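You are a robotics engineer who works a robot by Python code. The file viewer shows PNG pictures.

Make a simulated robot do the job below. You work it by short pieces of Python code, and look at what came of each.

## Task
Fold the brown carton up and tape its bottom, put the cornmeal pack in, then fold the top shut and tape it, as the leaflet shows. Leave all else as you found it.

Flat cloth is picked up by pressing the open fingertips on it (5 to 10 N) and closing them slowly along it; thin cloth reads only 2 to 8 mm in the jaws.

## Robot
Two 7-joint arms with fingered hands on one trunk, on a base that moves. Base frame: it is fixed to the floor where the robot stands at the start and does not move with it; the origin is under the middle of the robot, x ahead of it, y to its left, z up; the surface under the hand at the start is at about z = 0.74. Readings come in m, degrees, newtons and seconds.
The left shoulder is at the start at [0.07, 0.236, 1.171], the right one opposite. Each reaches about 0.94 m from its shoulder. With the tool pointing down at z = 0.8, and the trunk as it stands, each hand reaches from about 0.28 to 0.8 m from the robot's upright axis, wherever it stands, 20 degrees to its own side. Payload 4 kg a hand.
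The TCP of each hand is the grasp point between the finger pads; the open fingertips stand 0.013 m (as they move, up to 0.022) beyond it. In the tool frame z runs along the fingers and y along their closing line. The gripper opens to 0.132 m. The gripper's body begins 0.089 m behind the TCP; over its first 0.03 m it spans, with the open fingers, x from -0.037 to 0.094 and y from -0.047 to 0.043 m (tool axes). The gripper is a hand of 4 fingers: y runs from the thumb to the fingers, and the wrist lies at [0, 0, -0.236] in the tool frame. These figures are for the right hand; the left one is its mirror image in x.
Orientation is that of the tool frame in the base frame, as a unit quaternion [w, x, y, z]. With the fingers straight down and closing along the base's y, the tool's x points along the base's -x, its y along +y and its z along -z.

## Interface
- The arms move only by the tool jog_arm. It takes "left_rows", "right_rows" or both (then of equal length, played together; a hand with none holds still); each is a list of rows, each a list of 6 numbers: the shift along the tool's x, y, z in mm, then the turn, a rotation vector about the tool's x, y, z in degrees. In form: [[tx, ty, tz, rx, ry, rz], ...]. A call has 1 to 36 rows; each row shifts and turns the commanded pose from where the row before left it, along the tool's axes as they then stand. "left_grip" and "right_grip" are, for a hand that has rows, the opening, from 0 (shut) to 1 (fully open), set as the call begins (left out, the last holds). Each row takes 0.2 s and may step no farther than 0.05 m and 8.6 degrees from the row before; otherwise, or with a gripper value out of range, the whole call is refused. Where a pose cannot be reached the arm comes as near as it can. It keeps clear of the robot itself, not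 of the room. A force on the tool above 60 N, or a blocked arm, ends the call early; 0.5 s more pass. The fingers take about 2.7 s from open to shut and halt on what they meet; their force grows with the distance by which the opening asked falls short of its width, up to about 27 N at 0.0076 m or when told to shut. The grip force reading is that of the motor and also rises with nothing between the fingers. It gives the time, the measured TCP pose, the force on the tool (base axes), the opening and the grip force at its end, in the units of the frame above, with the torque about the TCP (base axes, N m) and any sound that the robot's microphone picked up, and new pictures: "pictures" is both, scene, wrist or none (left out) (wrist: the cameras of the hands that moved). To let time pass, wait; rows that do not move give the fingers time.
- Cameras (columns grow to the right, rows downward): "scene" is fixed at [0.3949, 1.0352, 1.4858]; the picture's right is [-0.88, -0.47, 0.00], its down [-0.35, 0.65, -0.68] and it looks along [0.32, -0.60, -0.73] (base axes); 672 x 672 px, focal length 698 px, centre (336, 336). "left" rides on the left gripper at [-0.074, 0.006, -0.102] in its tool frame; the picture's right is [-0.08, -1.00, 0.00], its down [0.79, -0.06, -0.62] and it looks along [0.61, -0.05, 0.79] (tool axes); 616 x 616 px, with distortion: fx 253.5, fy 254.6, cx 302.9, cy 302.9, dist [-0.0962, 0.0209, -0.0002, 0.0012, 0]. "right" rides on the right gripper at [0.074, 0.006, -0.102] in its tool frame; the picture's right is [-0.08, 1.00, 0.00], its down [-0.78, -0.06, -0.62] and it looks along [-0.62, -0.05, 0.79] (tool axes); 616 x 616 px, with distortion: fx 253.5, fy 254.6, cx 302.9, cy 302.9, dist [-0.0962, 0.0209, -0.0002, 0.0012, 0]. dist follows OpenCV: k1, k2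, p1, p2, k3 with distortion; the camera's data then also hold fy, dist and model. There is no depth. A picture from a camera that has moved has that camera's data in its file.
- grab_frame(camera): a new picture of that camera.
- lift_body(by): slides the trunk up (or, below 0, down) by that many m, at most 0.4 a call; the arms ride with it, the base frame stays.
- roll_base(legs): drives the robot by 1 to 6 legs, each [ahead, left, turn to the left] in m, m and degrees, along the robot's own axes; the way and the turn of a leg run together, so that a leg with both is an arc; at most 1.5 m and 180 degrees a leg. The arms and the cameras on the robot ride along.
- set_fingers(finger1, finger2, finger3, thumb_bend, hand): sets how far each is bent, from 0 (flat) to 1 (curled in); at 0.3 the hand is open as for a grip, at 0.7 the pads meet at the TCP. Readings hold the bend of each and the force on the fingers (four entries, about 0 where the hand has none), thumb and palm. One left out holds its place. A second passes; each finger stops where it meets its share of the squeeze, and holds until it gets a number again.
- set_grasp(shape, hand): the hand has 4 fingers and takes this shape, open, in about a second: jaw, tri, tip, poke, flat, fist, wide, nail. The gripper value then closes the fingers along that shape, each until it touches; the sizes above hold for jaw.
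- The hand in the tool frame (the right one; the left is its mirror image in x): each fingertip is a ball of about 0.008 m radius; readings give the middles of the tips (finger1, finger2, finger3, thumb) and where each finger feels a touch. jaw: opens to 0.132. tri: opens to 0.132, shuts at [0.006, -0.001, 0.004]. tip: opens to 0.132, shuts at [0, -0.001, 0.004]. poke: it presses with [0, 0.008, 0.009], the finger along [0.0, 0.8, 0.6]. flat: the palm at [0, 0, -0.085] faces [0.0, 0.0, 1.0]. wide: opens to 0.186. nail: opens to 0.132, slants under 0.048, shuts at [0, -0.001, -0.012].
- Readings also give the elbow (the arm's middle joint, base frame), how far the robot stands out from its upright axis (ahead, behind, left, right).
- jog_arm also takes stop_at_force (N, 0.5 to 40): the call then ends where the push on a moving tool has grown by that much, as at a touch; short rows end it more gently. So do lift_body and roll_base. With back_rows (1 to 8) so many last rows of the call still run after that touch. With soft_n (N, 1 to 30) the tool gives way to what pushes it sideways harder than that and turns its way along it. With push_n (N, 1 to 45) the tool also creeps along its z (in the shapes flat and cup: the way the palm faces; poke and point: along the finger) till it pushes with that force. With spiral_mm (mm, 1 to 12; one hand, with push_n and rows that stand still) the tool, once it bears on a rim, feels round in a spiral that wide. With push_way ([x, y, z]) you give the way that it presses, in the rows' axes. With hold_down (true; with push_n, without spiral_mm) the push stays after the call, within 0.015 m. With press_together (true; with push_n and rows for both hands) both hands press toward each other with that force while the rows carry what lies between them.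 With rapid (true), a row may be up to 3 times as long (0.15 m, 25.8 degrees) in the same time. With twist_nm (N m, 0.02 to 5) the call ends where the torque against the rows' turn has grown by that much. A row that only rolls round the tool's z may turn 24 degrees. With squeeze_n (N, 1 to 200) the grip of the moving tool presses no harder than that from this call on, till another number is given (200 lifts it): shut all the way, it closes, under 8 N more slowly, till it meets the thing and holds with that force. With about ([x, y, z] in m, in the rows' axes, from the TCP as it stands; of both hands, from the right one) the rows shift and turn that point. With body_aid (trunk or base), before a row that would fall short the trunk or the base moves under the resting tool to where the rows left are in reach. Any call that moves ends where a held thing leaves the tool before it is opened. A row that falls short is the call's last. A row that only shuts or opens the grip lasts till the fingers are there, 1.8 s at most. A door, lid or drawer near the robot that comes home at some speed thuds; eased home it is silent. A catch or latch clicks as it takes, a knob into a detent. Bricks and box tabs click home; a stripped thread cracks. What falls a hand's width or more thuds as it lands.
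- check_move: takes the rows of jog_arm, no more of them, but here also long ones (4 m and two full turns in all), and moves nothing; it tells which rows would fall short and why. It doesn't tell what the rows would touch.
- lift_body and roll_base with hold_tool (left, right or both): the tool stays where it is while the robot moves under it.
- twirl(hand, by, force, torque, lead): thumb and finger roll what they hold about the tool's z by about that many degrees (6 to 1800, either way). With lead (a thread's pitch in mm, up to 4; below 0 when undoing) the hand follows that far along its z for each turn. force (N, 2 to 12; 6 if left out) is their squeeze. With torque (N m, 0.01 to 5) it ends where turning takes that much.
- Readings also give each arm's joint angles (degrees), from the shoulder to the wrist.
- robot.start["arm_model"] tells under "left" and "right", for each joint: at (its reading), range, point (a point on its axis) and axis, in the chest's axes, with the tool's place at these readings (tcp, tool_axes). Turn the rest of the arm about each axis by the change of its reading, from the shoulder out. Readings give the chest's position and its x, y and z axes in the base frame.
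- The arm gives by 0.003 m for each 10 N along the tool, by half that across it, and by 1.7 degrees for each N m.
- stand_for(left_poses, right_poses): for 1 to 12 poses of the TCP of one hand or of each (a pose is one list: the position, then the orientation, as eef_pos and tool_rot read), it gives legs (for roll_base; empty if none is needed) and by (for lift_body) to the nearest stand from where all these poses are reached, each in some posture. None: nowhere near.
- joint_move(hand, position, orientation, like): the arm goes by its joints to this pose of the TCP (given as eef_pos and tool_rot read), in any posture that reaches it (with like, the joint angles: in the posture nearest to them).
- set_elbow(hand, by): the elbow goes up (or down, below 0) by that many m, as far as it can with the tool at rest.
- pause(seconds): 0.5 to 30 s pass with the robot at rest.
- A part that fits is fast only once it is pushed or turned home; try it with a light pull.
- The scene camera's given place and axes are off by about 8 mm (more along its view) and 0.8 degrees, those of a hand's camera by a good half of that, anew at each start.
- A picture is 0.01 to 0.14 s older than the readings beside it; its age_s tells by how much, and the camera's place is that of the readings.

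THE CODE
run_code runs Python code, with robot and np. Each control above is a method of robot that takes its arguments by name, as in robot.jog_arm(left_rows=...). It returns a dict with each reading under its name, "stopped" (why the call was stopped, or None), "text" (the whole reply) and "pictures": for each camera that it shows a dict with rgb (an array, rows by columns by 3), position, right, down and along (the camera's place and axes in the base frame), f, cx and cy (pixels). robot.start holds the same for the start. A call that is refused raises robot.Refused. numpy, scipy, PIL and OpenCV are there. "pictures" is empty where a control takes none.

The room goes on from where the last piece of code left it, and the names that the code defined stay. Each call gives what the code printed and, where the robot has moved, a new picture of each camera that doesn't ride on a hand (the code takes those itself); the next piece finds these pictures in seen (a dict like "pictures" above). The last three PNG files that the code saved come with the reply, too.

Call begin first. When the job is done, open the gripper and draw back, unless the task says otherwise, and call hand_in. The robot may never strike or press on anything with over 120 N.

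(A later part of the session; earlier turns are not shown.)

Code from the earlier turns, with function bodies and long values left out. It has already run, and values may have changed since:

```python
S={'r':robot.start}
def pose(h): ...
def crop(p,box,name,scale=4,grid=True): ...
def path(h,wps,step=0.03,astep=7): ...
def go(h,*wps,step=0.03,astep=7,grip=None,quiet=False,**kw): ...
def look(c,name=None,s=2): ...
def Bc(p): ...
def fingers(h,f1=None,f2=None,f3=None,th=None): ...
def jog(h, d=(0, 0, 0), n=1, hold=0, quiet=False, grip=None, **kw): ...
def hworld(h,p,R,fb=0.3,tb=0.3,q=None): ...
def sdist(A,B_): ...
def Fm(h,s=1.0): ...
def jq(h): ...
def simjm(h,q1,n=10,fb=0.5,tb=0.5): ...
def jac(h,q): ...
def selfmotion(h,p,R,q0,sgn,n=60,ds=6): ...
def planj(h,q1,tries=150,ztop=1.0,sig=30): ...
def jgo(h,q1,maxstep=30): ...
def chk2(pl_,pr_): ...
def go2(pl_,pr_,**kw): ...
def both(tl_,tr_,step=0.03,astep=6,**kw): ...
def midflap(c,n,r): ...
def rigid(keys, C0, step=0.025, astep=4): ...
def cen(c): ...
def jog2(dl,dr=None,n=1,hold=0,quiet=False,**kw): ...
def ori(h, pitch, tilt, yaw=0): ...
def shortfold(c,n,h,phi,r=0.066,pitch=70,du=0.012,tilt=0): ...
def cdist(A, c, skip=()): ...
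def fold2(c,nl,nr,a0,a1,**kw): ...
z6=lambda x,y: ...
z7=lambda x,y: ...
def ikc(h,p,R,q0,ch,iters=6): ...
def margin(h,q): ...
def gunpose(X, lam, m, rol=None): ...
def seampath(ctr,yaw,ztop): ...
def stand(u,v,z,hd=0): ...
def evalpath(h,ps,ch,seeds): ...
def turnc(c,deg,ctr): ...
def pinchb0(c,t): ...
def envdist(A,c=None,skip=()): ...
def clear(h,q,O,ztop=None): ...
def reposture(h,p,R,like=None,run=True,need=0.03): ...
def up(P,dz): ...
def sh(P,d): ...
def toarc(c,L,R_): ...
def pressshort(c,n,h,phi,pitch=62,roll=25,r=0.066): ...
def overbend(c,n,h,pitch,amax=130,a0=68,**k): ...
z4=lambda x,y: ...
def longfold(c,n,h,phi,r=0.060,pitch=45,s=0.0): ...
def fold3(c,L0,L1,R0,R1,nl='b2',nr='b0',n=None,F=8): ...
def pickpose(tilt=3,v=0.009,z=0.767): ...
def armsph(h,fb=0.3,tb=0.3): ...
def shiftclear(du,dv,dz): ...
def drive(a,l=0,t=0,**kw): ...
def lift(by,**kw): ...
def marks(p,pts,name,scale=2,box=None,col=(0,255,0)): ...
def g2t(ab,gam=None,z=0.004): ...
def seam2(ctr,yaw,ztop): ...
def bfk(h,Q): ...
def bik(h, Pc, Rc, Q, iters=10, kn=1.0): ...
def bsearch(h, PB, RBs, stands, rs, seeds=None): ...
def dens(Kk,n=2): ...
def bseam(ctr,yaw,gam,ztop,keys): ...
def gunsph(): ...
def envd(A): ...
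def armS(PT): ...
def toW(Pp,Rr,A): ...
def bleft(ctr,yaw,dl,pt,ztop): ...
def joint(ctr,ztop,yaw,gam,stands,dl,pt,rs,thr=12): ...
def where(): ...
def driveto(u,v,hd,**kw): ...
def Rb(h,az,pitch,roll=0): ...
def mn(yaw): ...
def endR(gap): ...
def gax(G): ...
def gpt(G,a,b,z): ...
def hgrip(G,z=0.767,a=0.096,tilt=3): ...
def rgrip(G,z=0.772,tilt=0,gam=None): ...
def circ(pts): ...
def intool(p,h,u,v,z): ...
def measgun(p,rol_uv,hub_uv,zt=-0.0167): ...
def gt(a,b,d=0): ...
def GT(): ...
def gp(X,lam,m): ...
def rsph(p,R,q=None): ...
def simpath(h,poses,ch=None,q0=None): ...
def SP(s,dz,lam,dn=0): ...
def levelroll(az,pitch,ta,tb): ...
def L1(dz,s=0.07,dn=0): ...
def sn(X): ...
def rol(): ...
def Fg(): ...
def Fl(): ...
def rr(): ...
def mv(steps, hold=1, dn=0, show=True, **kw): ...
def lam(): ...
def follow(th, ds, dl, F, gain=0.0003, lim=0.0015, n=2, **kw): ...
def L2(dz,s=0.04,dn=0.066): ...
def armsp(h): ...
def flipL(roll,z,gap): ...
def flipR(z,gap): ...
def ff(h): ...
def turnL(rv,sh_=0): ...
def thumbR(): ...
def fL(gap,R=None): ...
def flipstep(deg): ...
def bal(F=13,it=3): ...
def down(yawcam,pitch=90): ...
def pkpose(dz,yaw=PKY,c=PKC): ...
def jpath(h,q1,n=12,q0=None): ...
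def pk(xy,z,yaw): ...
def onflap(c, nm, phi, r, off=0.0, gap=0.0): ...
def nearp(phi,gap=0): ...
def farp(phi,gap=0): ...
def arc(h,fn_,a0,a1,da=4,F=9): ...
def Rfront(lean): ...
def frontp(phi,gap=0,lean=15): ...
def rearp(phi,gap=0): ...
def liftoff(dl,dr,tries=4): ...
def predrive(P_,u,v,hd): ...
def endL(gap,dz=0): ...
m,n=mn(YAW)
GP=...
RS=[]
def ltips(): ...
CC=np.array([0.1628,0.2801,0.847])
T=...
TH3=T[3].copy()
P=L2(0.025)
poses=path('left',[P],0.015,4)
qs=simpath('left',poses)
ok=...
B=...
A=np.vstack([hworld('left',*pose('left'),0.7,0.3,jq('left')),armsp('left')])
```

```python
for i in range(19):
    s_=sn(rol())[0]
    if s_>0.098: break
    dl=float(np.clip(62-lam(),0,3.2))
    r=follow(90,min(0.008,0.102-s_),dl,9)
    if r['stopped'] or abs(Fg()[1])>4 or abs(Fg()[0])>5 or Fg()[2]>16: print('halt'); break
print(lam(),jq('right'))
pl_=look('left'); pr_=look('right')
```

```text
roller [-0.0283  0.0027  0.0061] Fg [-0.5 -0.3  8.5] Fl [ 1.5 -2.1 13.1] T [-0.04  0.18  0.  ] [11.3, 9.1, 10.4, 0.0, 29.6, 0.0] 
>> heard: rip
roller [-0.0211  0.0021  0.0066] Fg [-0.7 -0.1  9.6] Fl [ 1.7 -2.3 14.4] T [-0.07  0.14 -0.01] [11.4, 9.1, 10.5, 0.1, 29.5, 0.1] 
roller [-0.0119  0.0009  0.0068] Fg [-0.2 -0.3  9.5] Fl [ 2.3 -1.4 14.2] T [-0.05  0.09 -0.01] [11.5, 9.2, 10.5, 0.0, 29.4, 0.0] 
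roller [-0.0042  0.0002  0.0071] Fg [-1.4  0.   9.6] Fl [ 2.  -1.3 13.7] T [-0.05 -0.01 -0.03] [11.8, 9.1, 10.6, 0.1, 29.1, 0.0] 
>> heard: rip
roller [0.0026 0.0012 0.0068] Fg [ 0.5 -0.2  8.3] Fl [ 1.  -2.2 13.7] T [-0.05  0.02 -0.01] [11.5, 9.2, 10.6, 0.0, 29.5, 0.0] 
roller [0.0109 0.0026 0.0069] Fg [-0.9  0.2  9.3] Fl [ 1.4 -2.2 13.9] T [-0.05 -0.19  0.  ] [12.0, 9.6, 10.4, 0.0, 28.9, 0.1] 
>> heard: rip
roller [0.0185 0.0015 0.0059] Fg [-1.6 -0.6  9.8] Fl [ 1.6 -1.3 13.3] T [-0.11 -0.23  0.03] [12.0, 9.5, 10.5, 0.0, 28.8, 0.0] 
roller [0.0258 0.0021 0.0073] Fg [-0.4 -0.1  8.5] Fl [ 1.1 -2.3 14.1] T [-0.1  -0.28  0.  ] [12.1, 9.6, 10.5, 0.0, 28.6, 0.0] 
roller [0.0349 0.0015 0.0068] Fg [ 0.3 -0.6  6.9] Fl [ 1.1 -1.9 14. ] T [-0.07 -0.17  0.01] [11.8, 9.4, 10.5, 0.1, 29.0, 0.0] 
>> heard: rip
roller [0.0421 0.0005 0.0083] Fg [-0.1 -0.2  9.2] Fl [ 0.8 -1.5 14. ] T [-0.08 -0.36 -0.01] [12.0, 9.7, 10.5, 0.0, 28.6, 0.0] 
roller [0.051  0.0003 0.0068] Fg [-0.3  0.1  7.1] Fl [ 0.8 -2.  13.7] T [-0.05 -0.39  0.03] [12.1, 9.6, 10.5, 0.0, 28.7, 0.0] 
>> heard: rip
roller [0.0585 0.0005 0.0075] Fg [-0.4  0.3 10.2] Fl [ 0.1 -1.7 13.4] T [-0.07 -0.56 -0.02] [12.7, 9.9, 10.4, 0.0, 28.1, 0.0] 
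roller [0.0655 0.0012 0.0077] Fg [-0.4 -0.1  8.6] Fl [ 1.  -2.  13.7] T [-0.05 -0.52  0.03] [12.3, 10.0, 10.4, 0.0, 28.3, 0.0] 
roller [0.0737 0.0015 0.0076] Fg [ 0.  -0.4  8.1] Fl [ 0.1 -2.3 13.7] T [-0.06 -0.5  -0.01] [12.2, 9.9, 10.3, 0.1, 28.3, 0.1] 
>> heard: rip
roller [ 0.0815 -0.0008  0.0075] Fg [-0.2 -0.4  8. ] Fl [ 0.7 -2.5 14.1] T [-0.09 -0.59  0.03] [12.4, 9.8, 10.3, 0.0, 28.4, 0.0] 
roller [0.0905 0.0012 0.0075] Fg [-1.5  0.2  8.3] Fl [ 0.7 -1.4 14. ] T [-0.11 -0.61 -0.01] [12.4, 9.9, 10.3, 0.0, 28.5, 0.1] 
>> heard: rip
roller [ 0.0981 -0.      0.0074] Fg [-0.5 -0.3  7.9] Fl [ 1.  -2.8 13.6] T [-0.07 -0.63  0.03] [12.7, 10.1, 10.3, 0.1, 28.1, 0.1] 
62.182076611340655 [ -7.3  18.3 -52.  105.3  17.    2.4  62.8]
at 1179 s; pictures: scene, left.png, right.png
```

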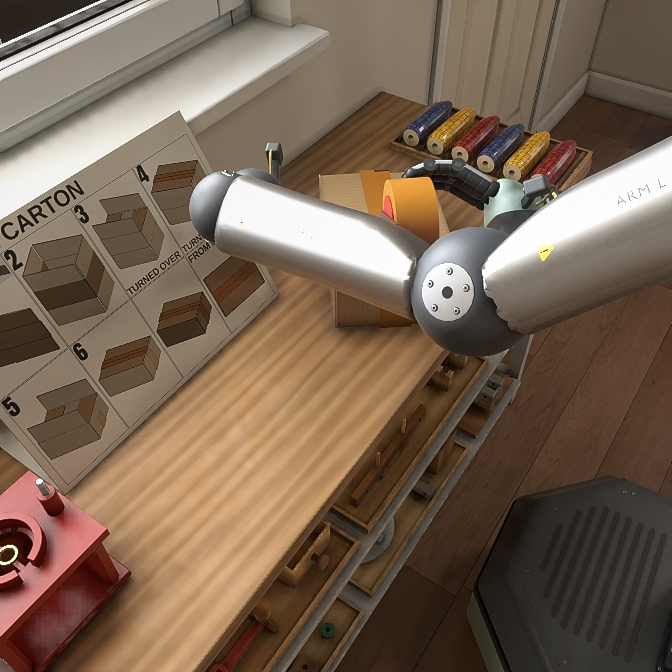

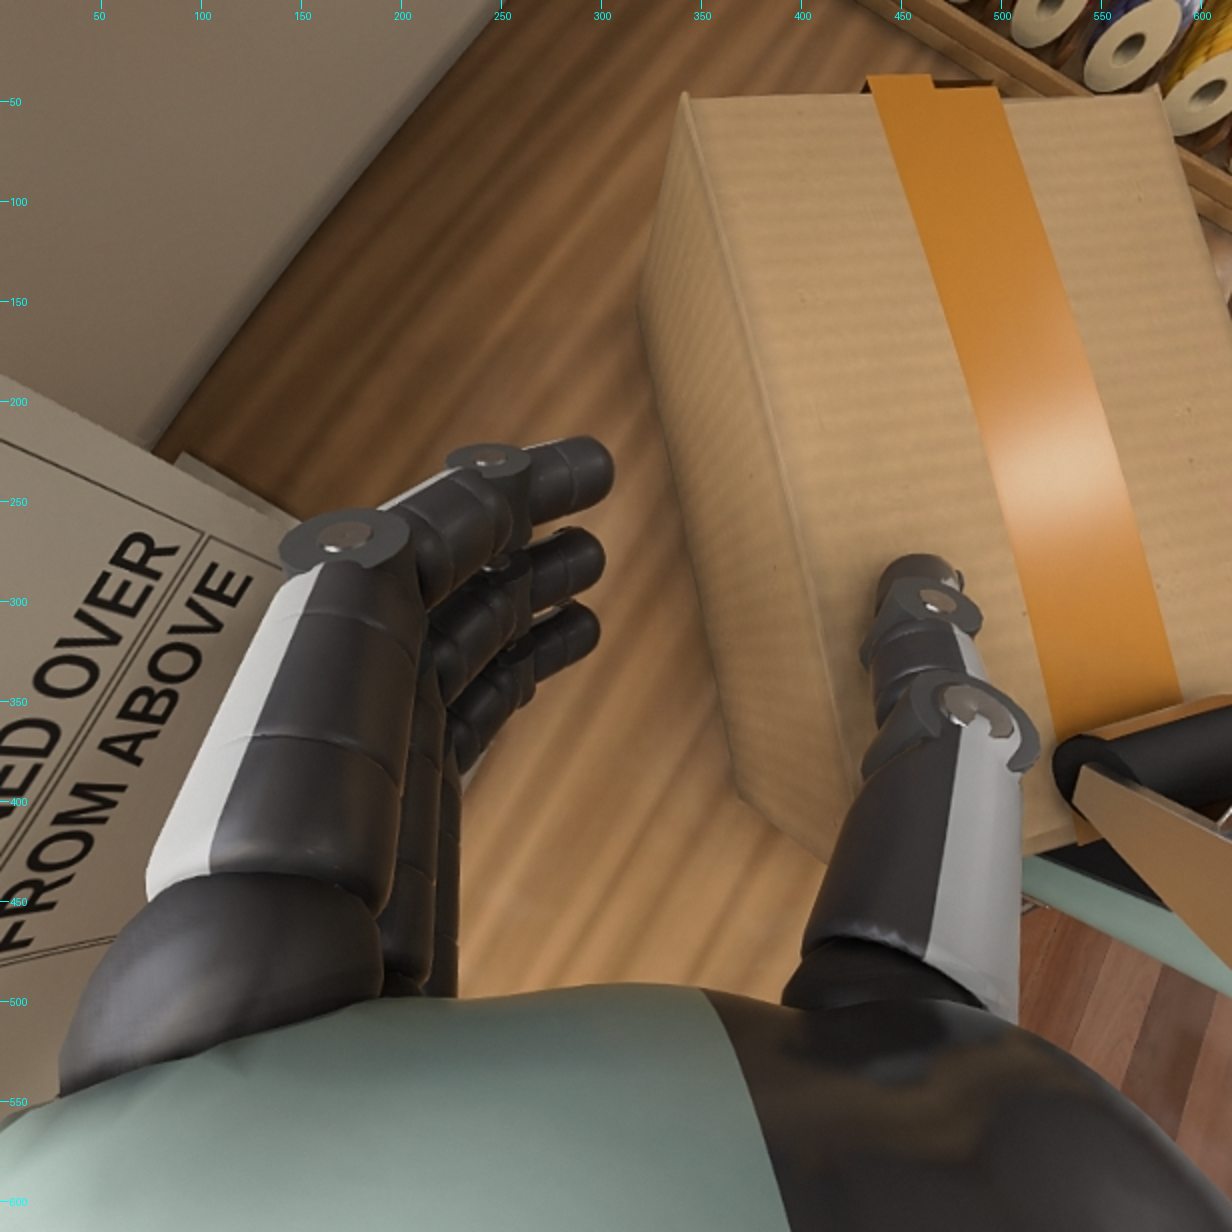

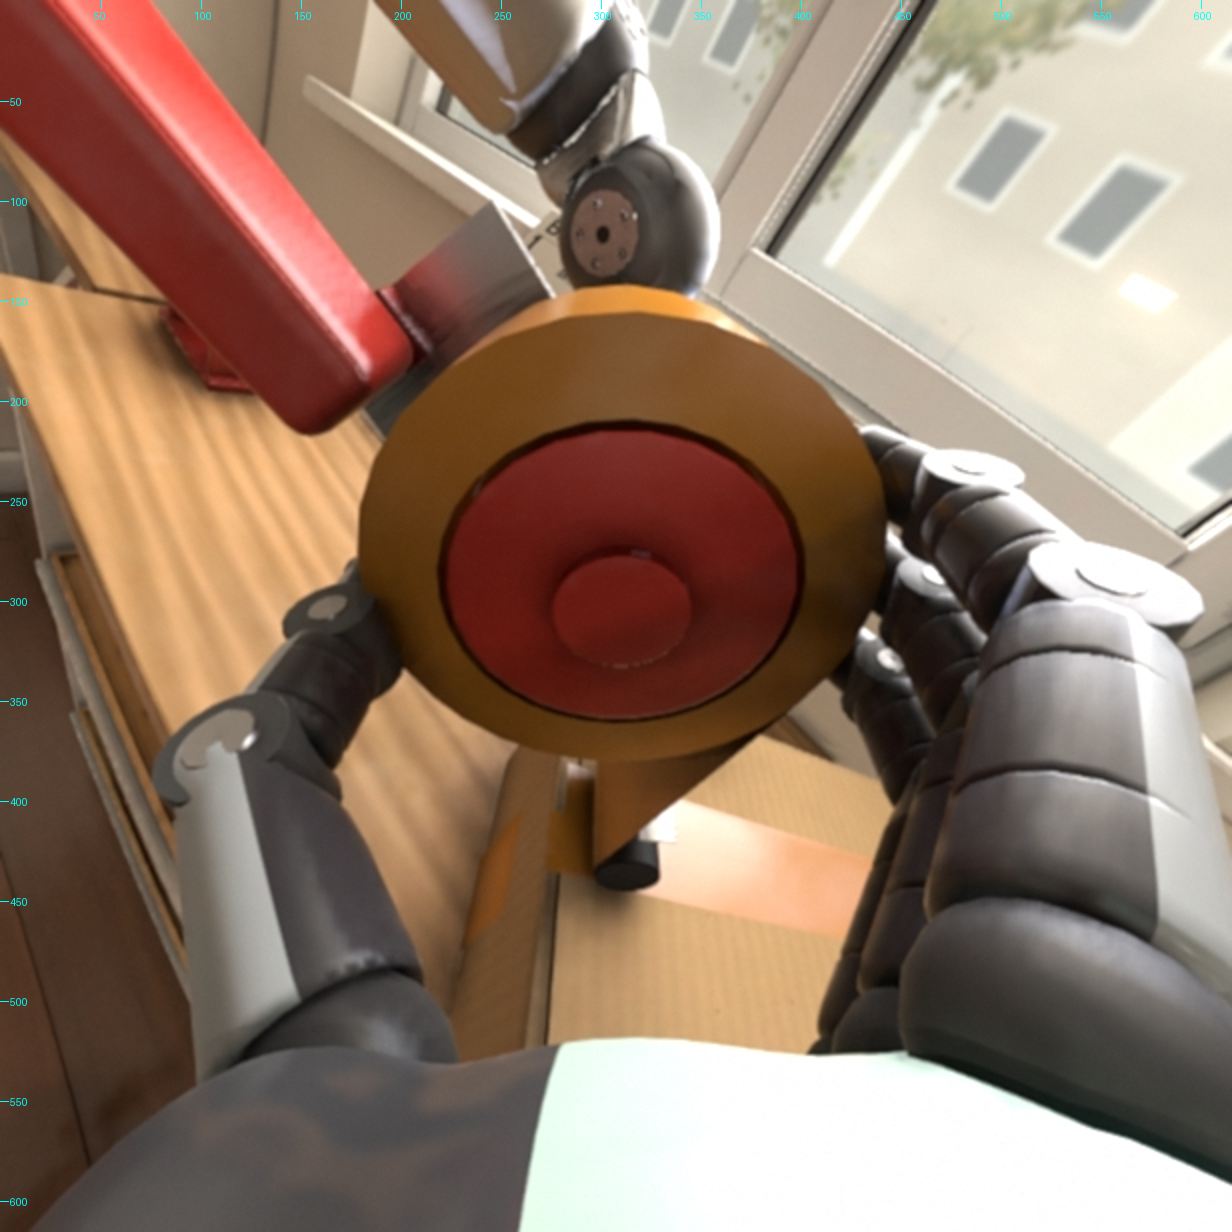

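```python
s_=sn(rol())[0]
follow(90,0.0045,2,8.5)
follow(90,0.006,3,8); follow(90,0.005,3,7)
print(lam())
for th in (98,110,123,136,149,162,172,178):
    r=follow(th,0.0036,2.6,6,gain=0.0005)
    if r['stopped']: break
print(lam())
pr_=look('right'); crop(pr_,(240,360,420,520),'rc.png',6)
```

```text
roller [0.1019 0.0017 0.0068] Fg [-1.4  0.3  9.8] Fl [ 2.1 -2.7 13.2] T [-0.11 -0.71 -0.03] [12.6, 10.2, 10.3, 0.0, 27.9, 0.0] 
roller [0.1102 0.0011 0.0081] Fg [-0.7 -0.4  7. ] Fl [ 0.6 -1.8 13.6] T [-0.1  -0.67 -0.02] [12.3, 10.1, 10.4, 0.0, 28.2, 0.0] 
roller [ 0.1147 -0.0003  0.0074] Fg [-0.4  1.1  6.5] Fl [ 0.5 -2.3 13.8] T [-0.02 -0.54  0.04] [12.0, 10.0, 10.1, 0.0, 28.5, 0.0] 
69.89495997014949
roller [0.1172 0.001  0.0073] Fg [-0.5  0.6  6.4] Fl [ 0.5 -3.5 14. ] T [-0.   -0.64  0.04] [12.0, 10.0, 10.3, 0.1, 28.4, 0.1] 
roller [0.1277 0.0006 0.0031] Fg [4.9 1.1 3.2] Fl [ 0.5 -2.8 13.7] T [0.02 0.12 0.06] [9.9, 8.3, 9.7, 0.0, 30.7, 0.1] 
roller [0.13   0.0002 0.0009] Fg [3.5 0.  4.4] Fl [ 0.5 -2.5 14.4] T [ 0.04 -0.09  0.04] [10.6, 8.8, 9.9, 0.1, 29.8, 0.1] 
>> heard: rip
roller [ 0.1317  0.0001 -0.0031] Fg [3.9 0.2 2.4] Fl [ 1.8 -2.7 13.7] T [0.03 0.02 0.02] [10.1, 8.4, 9.9, 0.0, 30.5, 0.0] 
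roller [ 0.1333 -0.     -0.0082] Fg [2.6 0.4 0.5] Fl [ 1.6 -2.2 14. ] T [ 0.04  0.15 -0.02] [9.5, 8.0, 9.9, 0.1, 31.3, 0.1] 
roller [ 0.1335 -0.0004 -0.0108] Fg [ 4.3 -0.7  0.4] Fl [ 0.  -2.7 14.2] T [0.06 0.26 0.02] [9.6, 7.9, 10.0, 0.0, 31.6, 0.0] 
roller [ 0.1333 -0.001  -0.0155] Fg [4.4 0.2 0. ] Fl [ 0.8 -2.7 15.2] T [ 0.07  0.17 -0.03] [9.6, 7.8, 10.0, 0.0, 31.4, 0.1] 
roller [ 0.1336 -0.0013 -0.0189] Fg [4.6 0.1 1.4] Fl [ 1.6 -2.6 15.3] T [ 0.06  0.2  -0.03] [9.8, 7.9, 9.8, 0.0, 31.4, 0.0] 
89.0419347106292
at 1188 s; pictures: scene, right.png, rc.png
```

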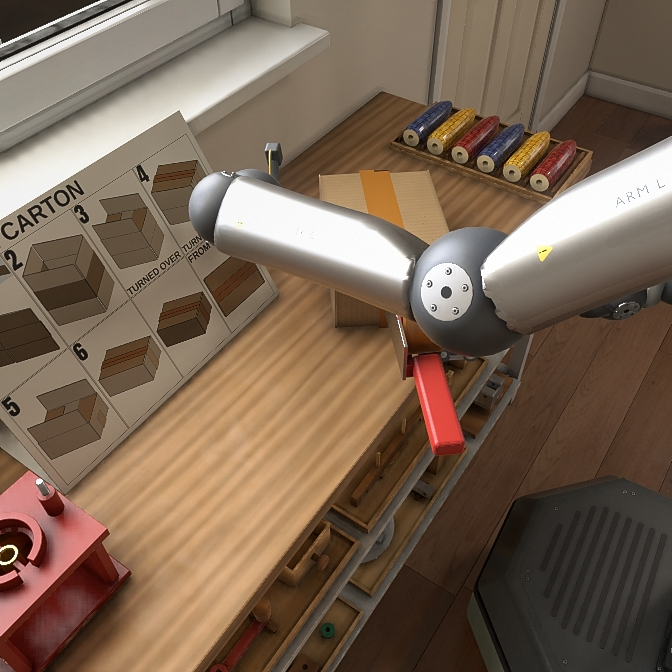

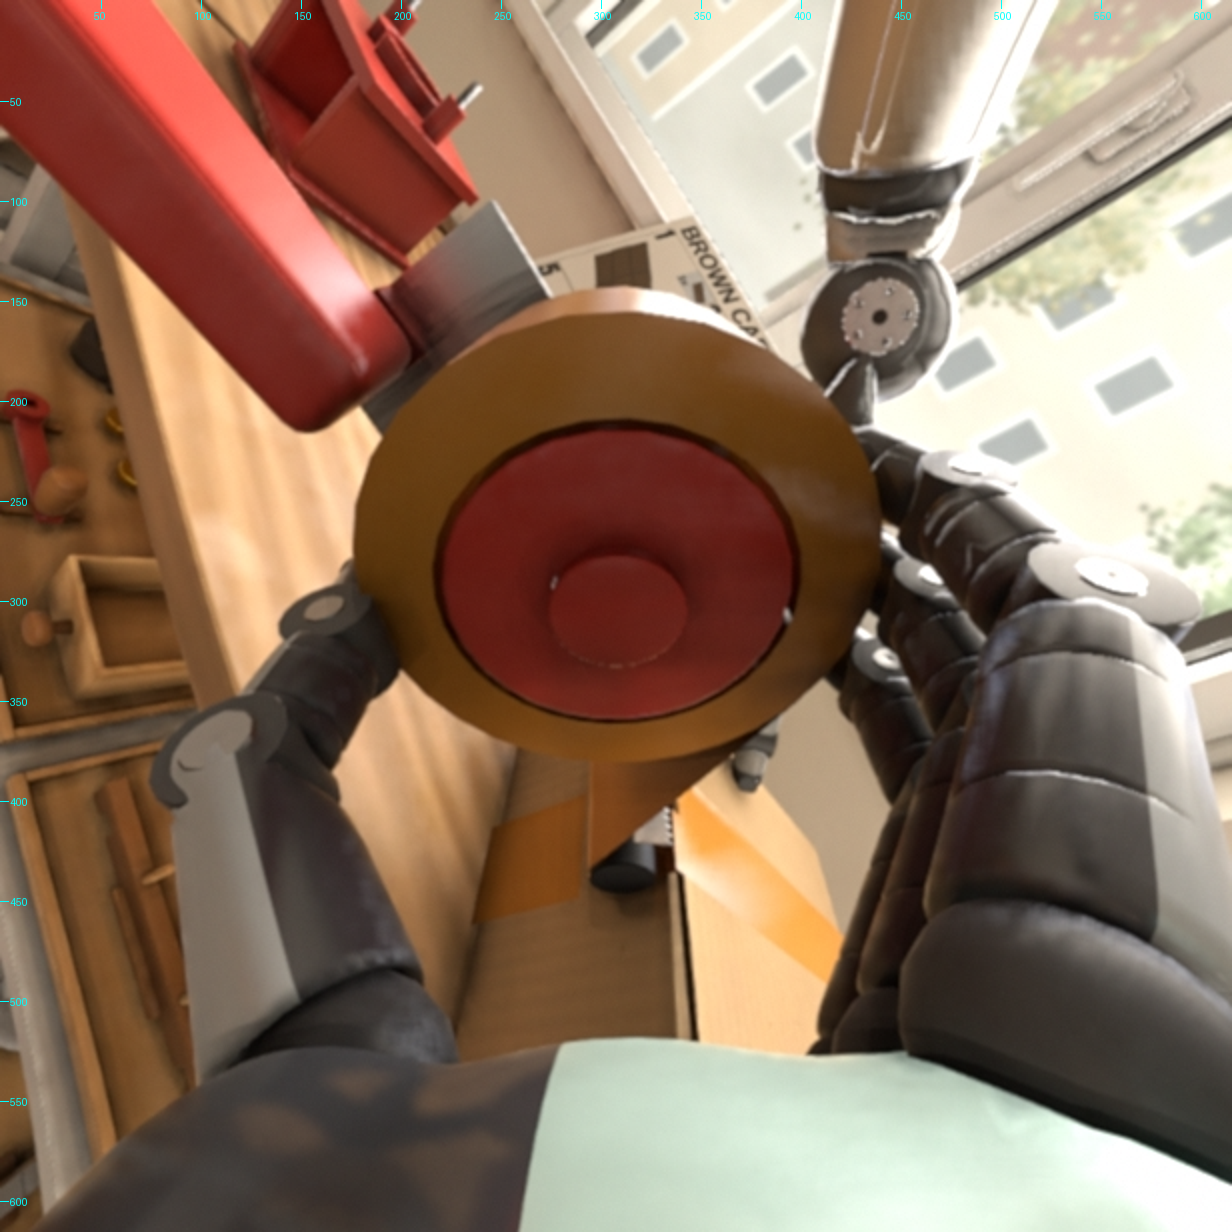

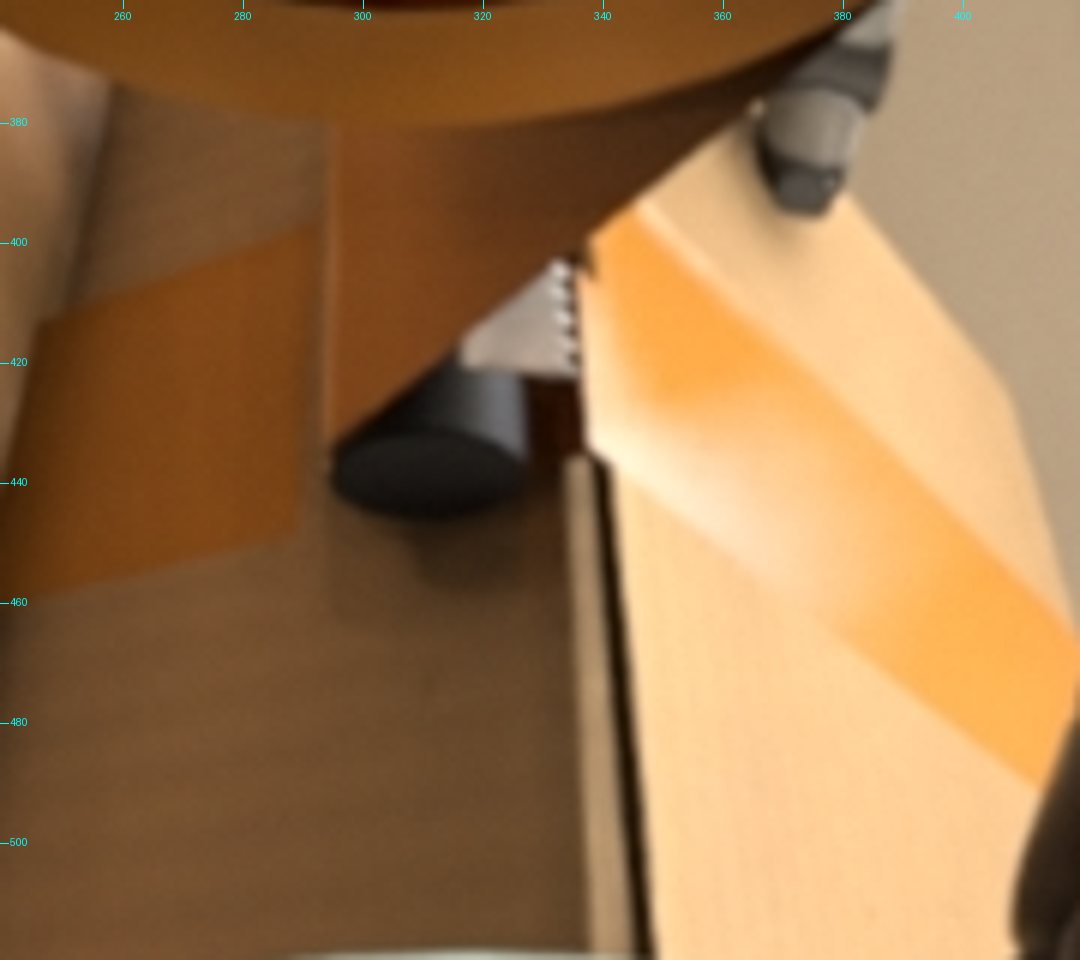

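```python
for i in range(8):
    dz=sn(rol())[2]
    if dz<-0.054: break
    r=follow(180,min(0.0065,dz+0.056),0.3,5.5,gain=0.0005)
    if r['stopped']: break
print(lam(),envdist(rsph(*pose('right'),jq('right'))))
pr_=look('right'); crop(pr_,(240,360,420,520),'rc.png',6)
```

```text
>> heard: rip
roller [ 0.1332 -0.0011 -0.0261] Fg [ 5.8 -0.1  0.3] Fl [ 0.6 -3.2 13.9] T [0.04 0.24 0.04] [9.7, 7.8, 9.7, 0.0, 31.6, 0.0] 
roller [ 0.1333 -0.0016 -0.0328] Fg [ 5.4 -0.6 -0.4] Fl [ 0.5 -2.4 14.5] T [ 0.07  0.2  -0.01] [9.6, 7.7, 9.8, 0.0, 31.7, 0.1] 
roller [ 0.132  -0.0014 -0.0387] Fg [ 5.7  0.2 -0.1] Fl [ 0.8 -2.7 14.3] T [0.07 0.22 0.01] [9.8, 7.7, 9.7, 0.1, 31.6, 0.0] 
>> heard: rip
roller [ 0.1333 -0.0008 -0.0455] Fg [4.8 0.1 0.5] Fl [ 1.2 -2.5 13.8] T [0.09 0.26 0.01] [9.5, 7.8, 9.9, 0.0, 31.6, 0.0] 
roller [ 0.1331 -0.002  -0.052 ] Fg [5.9 0.1 0.6] Fl [ 0.3 -3.3 14.2] T [0.04 0.23 0.02] [9.7, 7.7, 9.8, 0.0, 31.5, 0.0] 
>> heard: snap, rip
roller [ 0.1332 -0.0019 -0.0558] Fg [ 5.6 -0.4  0.9] Fl [ 0.4 -2.7 13.6] T [ 0.05  0.26 -0.03] [9.7, 7.6, 9.7, 0.0, 31.6, 0.1] 
90.6683027909698 (0.039, 'bench', 63)
at 1193 s; pictures: scene, right.png, rc.png
```

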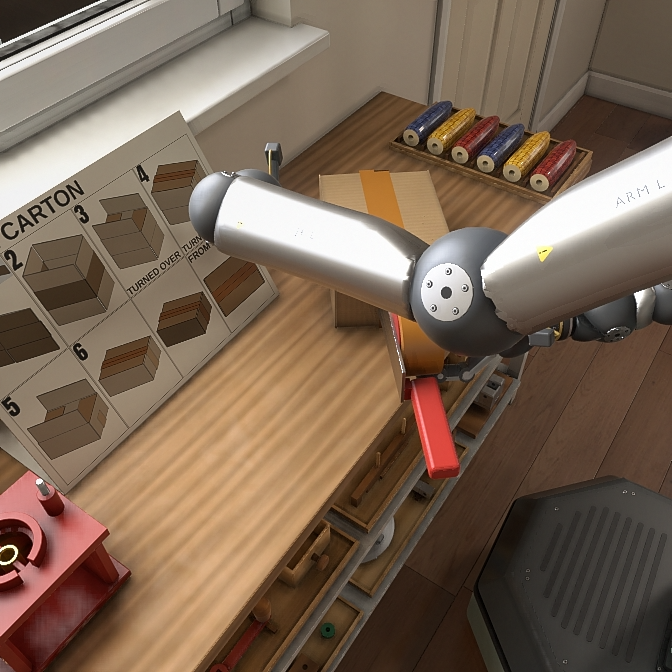

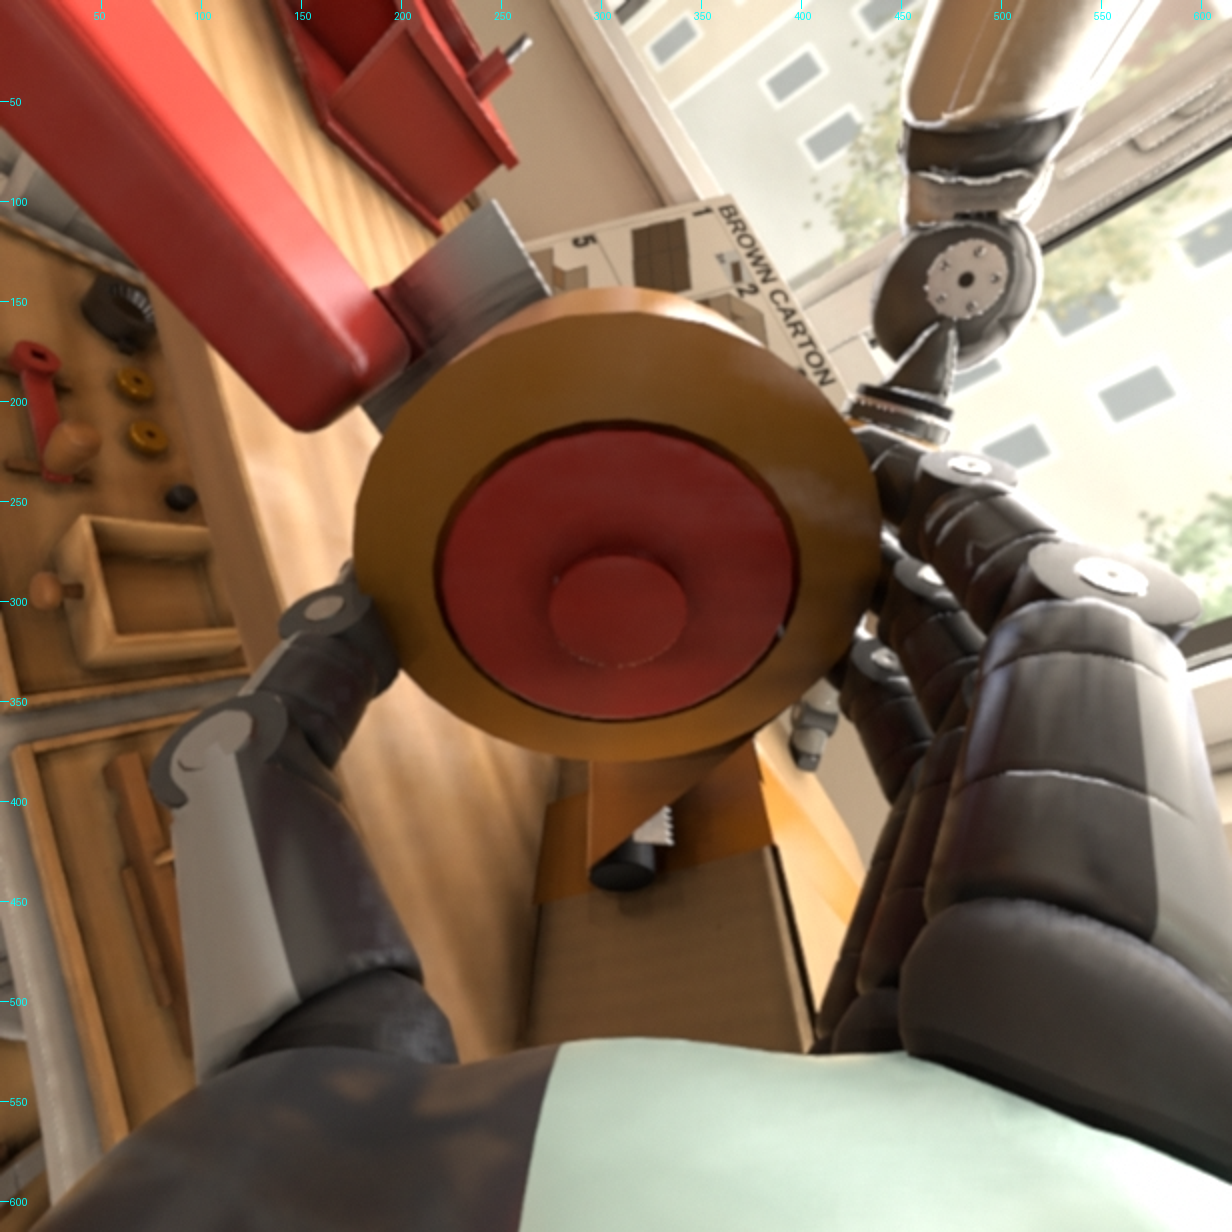

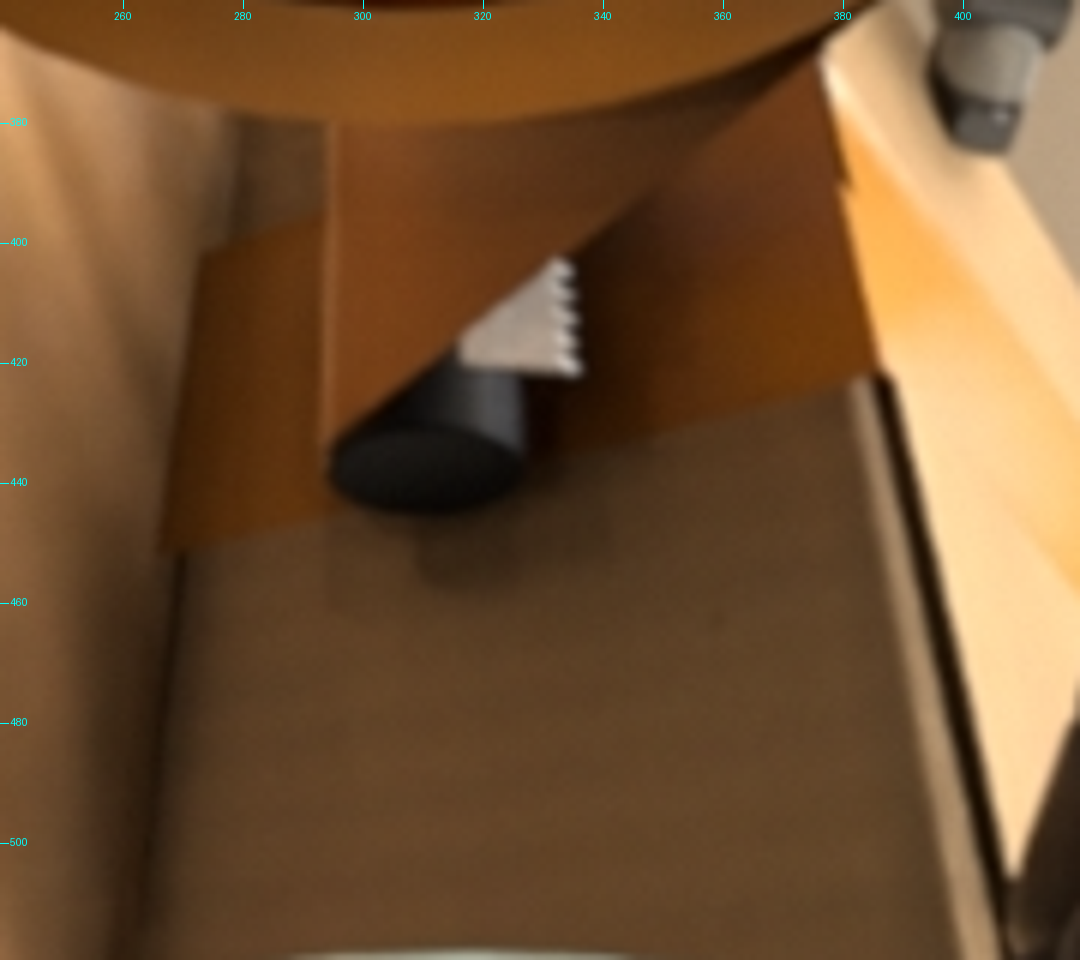

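```python
follow(180,0.003,0,5,gain=0.0005)
for i in range(13):
    r=follow(180,0.0002,-5,4,gain=0.0004)
    print('   lam',round(lam(),1))
    if 'snap' in r['text'] or r['stopped'] or Fg()[0]>9: break
pr_=look('right'); crop(pr_,(240,360,420,520),'rc.png',6)
```

```text
roller [ 0.1323 -0.0006 -0.0577] Fg [ 4.8  0.7 -0.2] Fl [ 0.3 -2.  14.1] T [ 0.03  0.17 -0.01] [9.9, 7.7, 9.8, 0.0, 31.5, 0.1] 
roller [ 0.1329 -0.0014 -0.059 ] Fg [5.4 0.2 0. ] Fl [-0.6 -2.7 14.7] T [ 0.03  0.25 -0.01] [9.6, 7.8, 9.8, 0.0, 31.8, 0.0] 
   lam 86.2
roller [ 0.1325 -0.0024 -0.0587] Fg [ 3.9 -0.5  1. ] Fl [ 0.3 -3.4 14.5] T [ 0.03  0.28 -0.01] [9.5, 7.7, 9.9, 0.0, 31.7, 0.0] 
   lam 81.2
roller [ 0.1322 -0.0018 -0.0592] Fg [ 4.2  0.3 -0.6] Fl [ 0.7 -3.  14.2] T [0.04 0.3  0.  ] [9.3, 7.7, 10.2, 0.0, 31.8, 0.0] 
   lam 76.0
roller [ 0.1335 -0.0002 -0.0592] Fg [ 4.2 -0.1  0.3] Fl [ 0.4 -2.5 14.2] T [0.02 0.31 0.  ] [9.3, 7.7, 10.4, 0.0, 31.6, 0.0] 
   lam 71.1
roller [ 0.1327 -0.0025 -0.0595] Fg [3.2 0.2 0.2] Fl [-0.2 -1.8 14.6] T [ 0.04  0.26 -0.04] [9.4, 7.9, 10.4, 0.0, 31.4, 0.1] 
   lam 66.1
roller [ 0.1341 -0.0002 -0.0592] Fg [ 3.  -0.  -0.6] Fl [ 1.5 -2.4 14.2] T [-0.01  0.22 -0.01] [9.3, 7.9, 10.6, 0.0, 31.3, 0.0] 
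   lam 60.9
roller [ 0.1337 -0.0017 -0.0598] Fg [4.  0.3 0.4] Fl [ 0.5 -2.4 14.7] T [ 0.06  0.4  -0.01] [9.2, 7.8, 10.4, 0.1, 31.7, 0.1] 
   lam 56.0
roller [ 0.1342 -0.0014 -0.0612] Fg [ 5.2 -0.6  0.5] Fl [-0.7 -1.8 14.4] T [ 0.02  0.44 -0.03] [8.9, 7.8, 10.6, 0.0, 31.7, 0.0] 
   lam 50.9
roller [ 0.1335 -0.0024 -0.0597] Fg [ 2.2 -0.8  0. ] Fl [ 0.5 -3.9 14.9] T [0.07 0.3  0.  ] [9.3, 8.0, 10.9, 0.0, 31.0, 0.0] 
   lam 45.8
>> heard: snap
roller [ 0.1345 -0.0012 -0.0599] Fg [4.9 0.9 1.9] Fl [-0.5 -3.4 15.5] T [ 0.03  0.49 -0.11] [8.8, 7.6, 10.4, 0.0, 32.1, 0.1] 
   lam 40.8
at 1201 s; pictures: scene, right.png, rc.png
```

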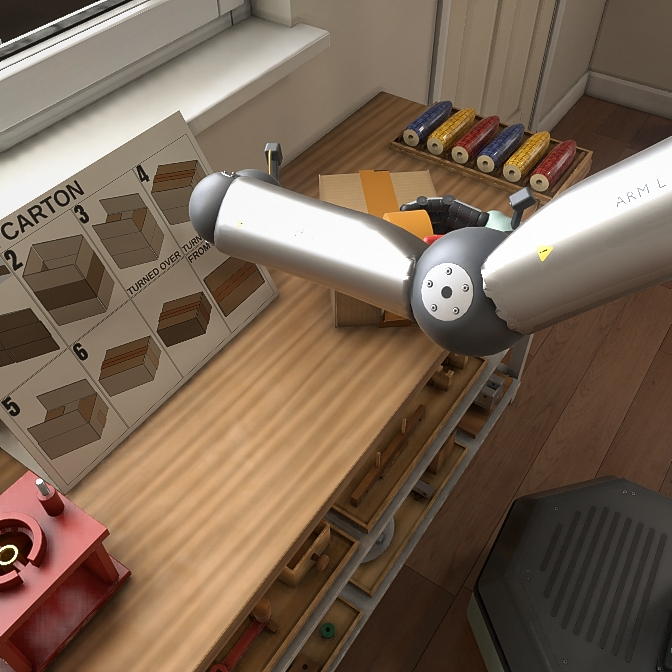

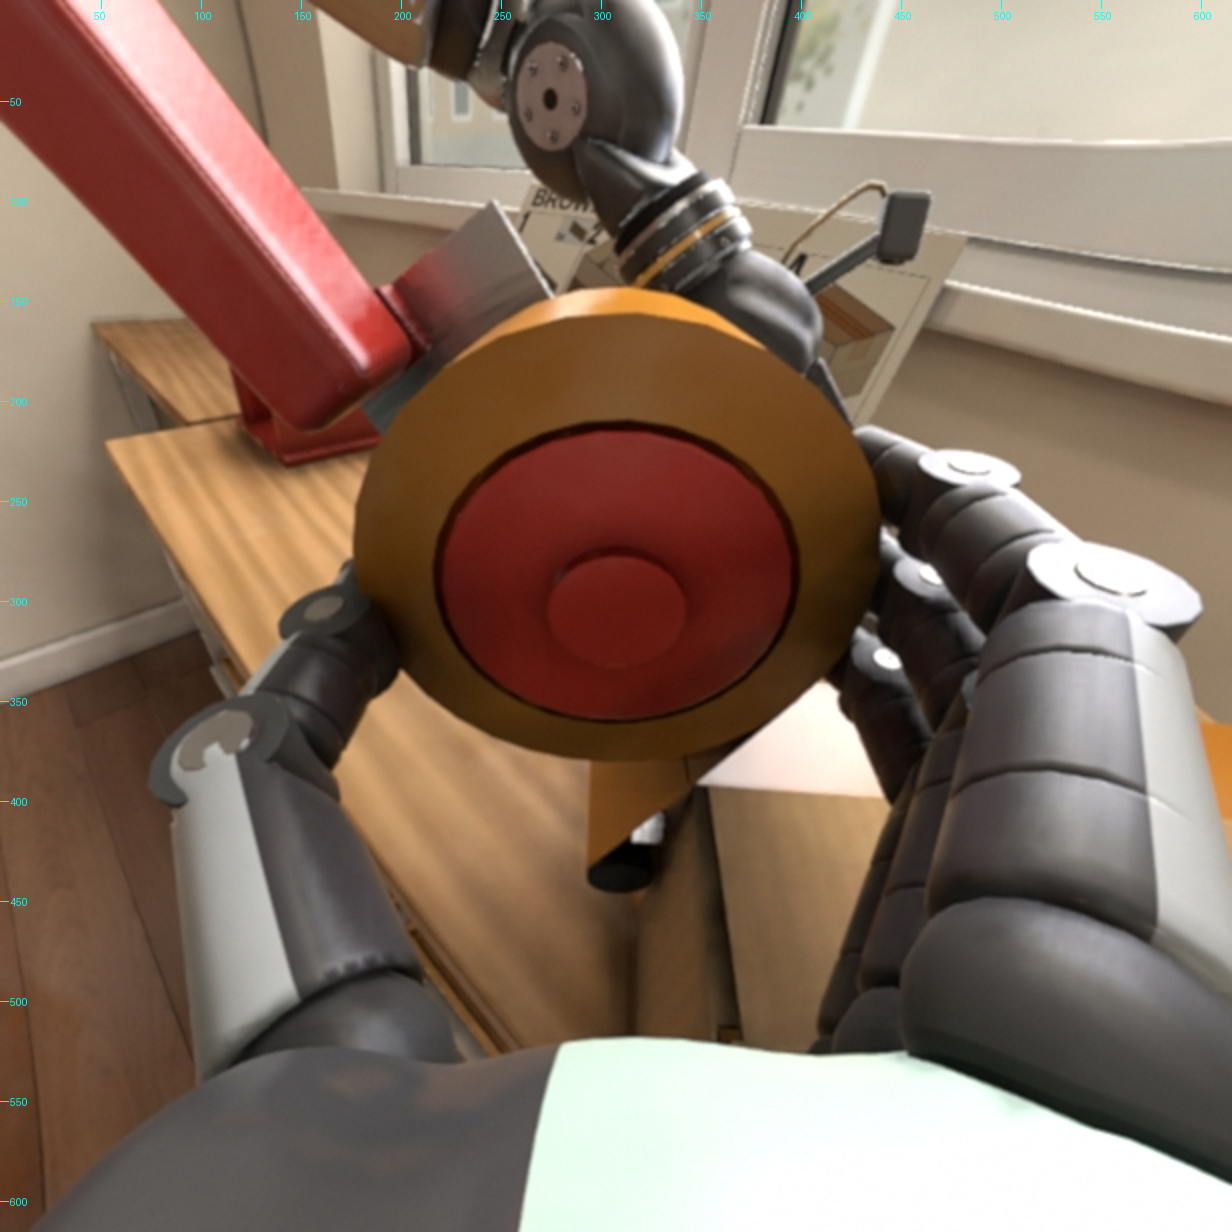

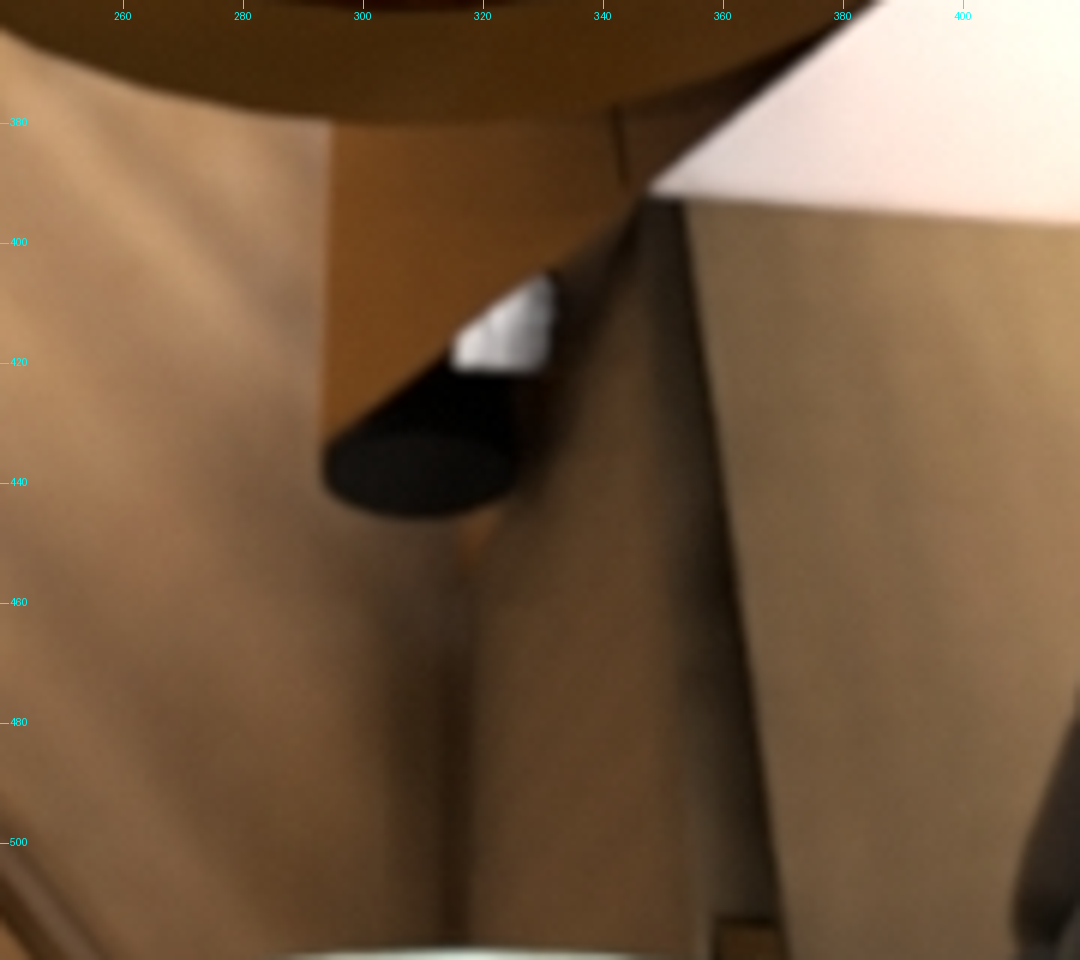

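```python
mv([(0.004,0,0)]*3); mv([(0.004,0,6)]*7)
print(lam())
pr_=look('right'); crop(pr_,(240,340,420,500),'rc.png',6)
```

```text
roller [ 0.1392 -0.0007 -0.0579] Fg [-0.  -1.2 -0.5] Fl [ 0.5 -1.7 14.3] T [ 0.06 -0.05 -0.01] [10.4, 8.8, 10.4, 0.0, 29.0, 0.1] 
roller [ 0.1662 -0.0012 -0.059 ] Fg [-0.1 -0.1  0.8] Fl [ 1.5 -1.8 14.2] T [ 0.06 -0.08  0.  ] [10.0, 8.4, 9.6, 0.1, 30.1, 0.1] 
83.27008828852311
at 1205 s; pictures: scene, right.png, rc.png
```

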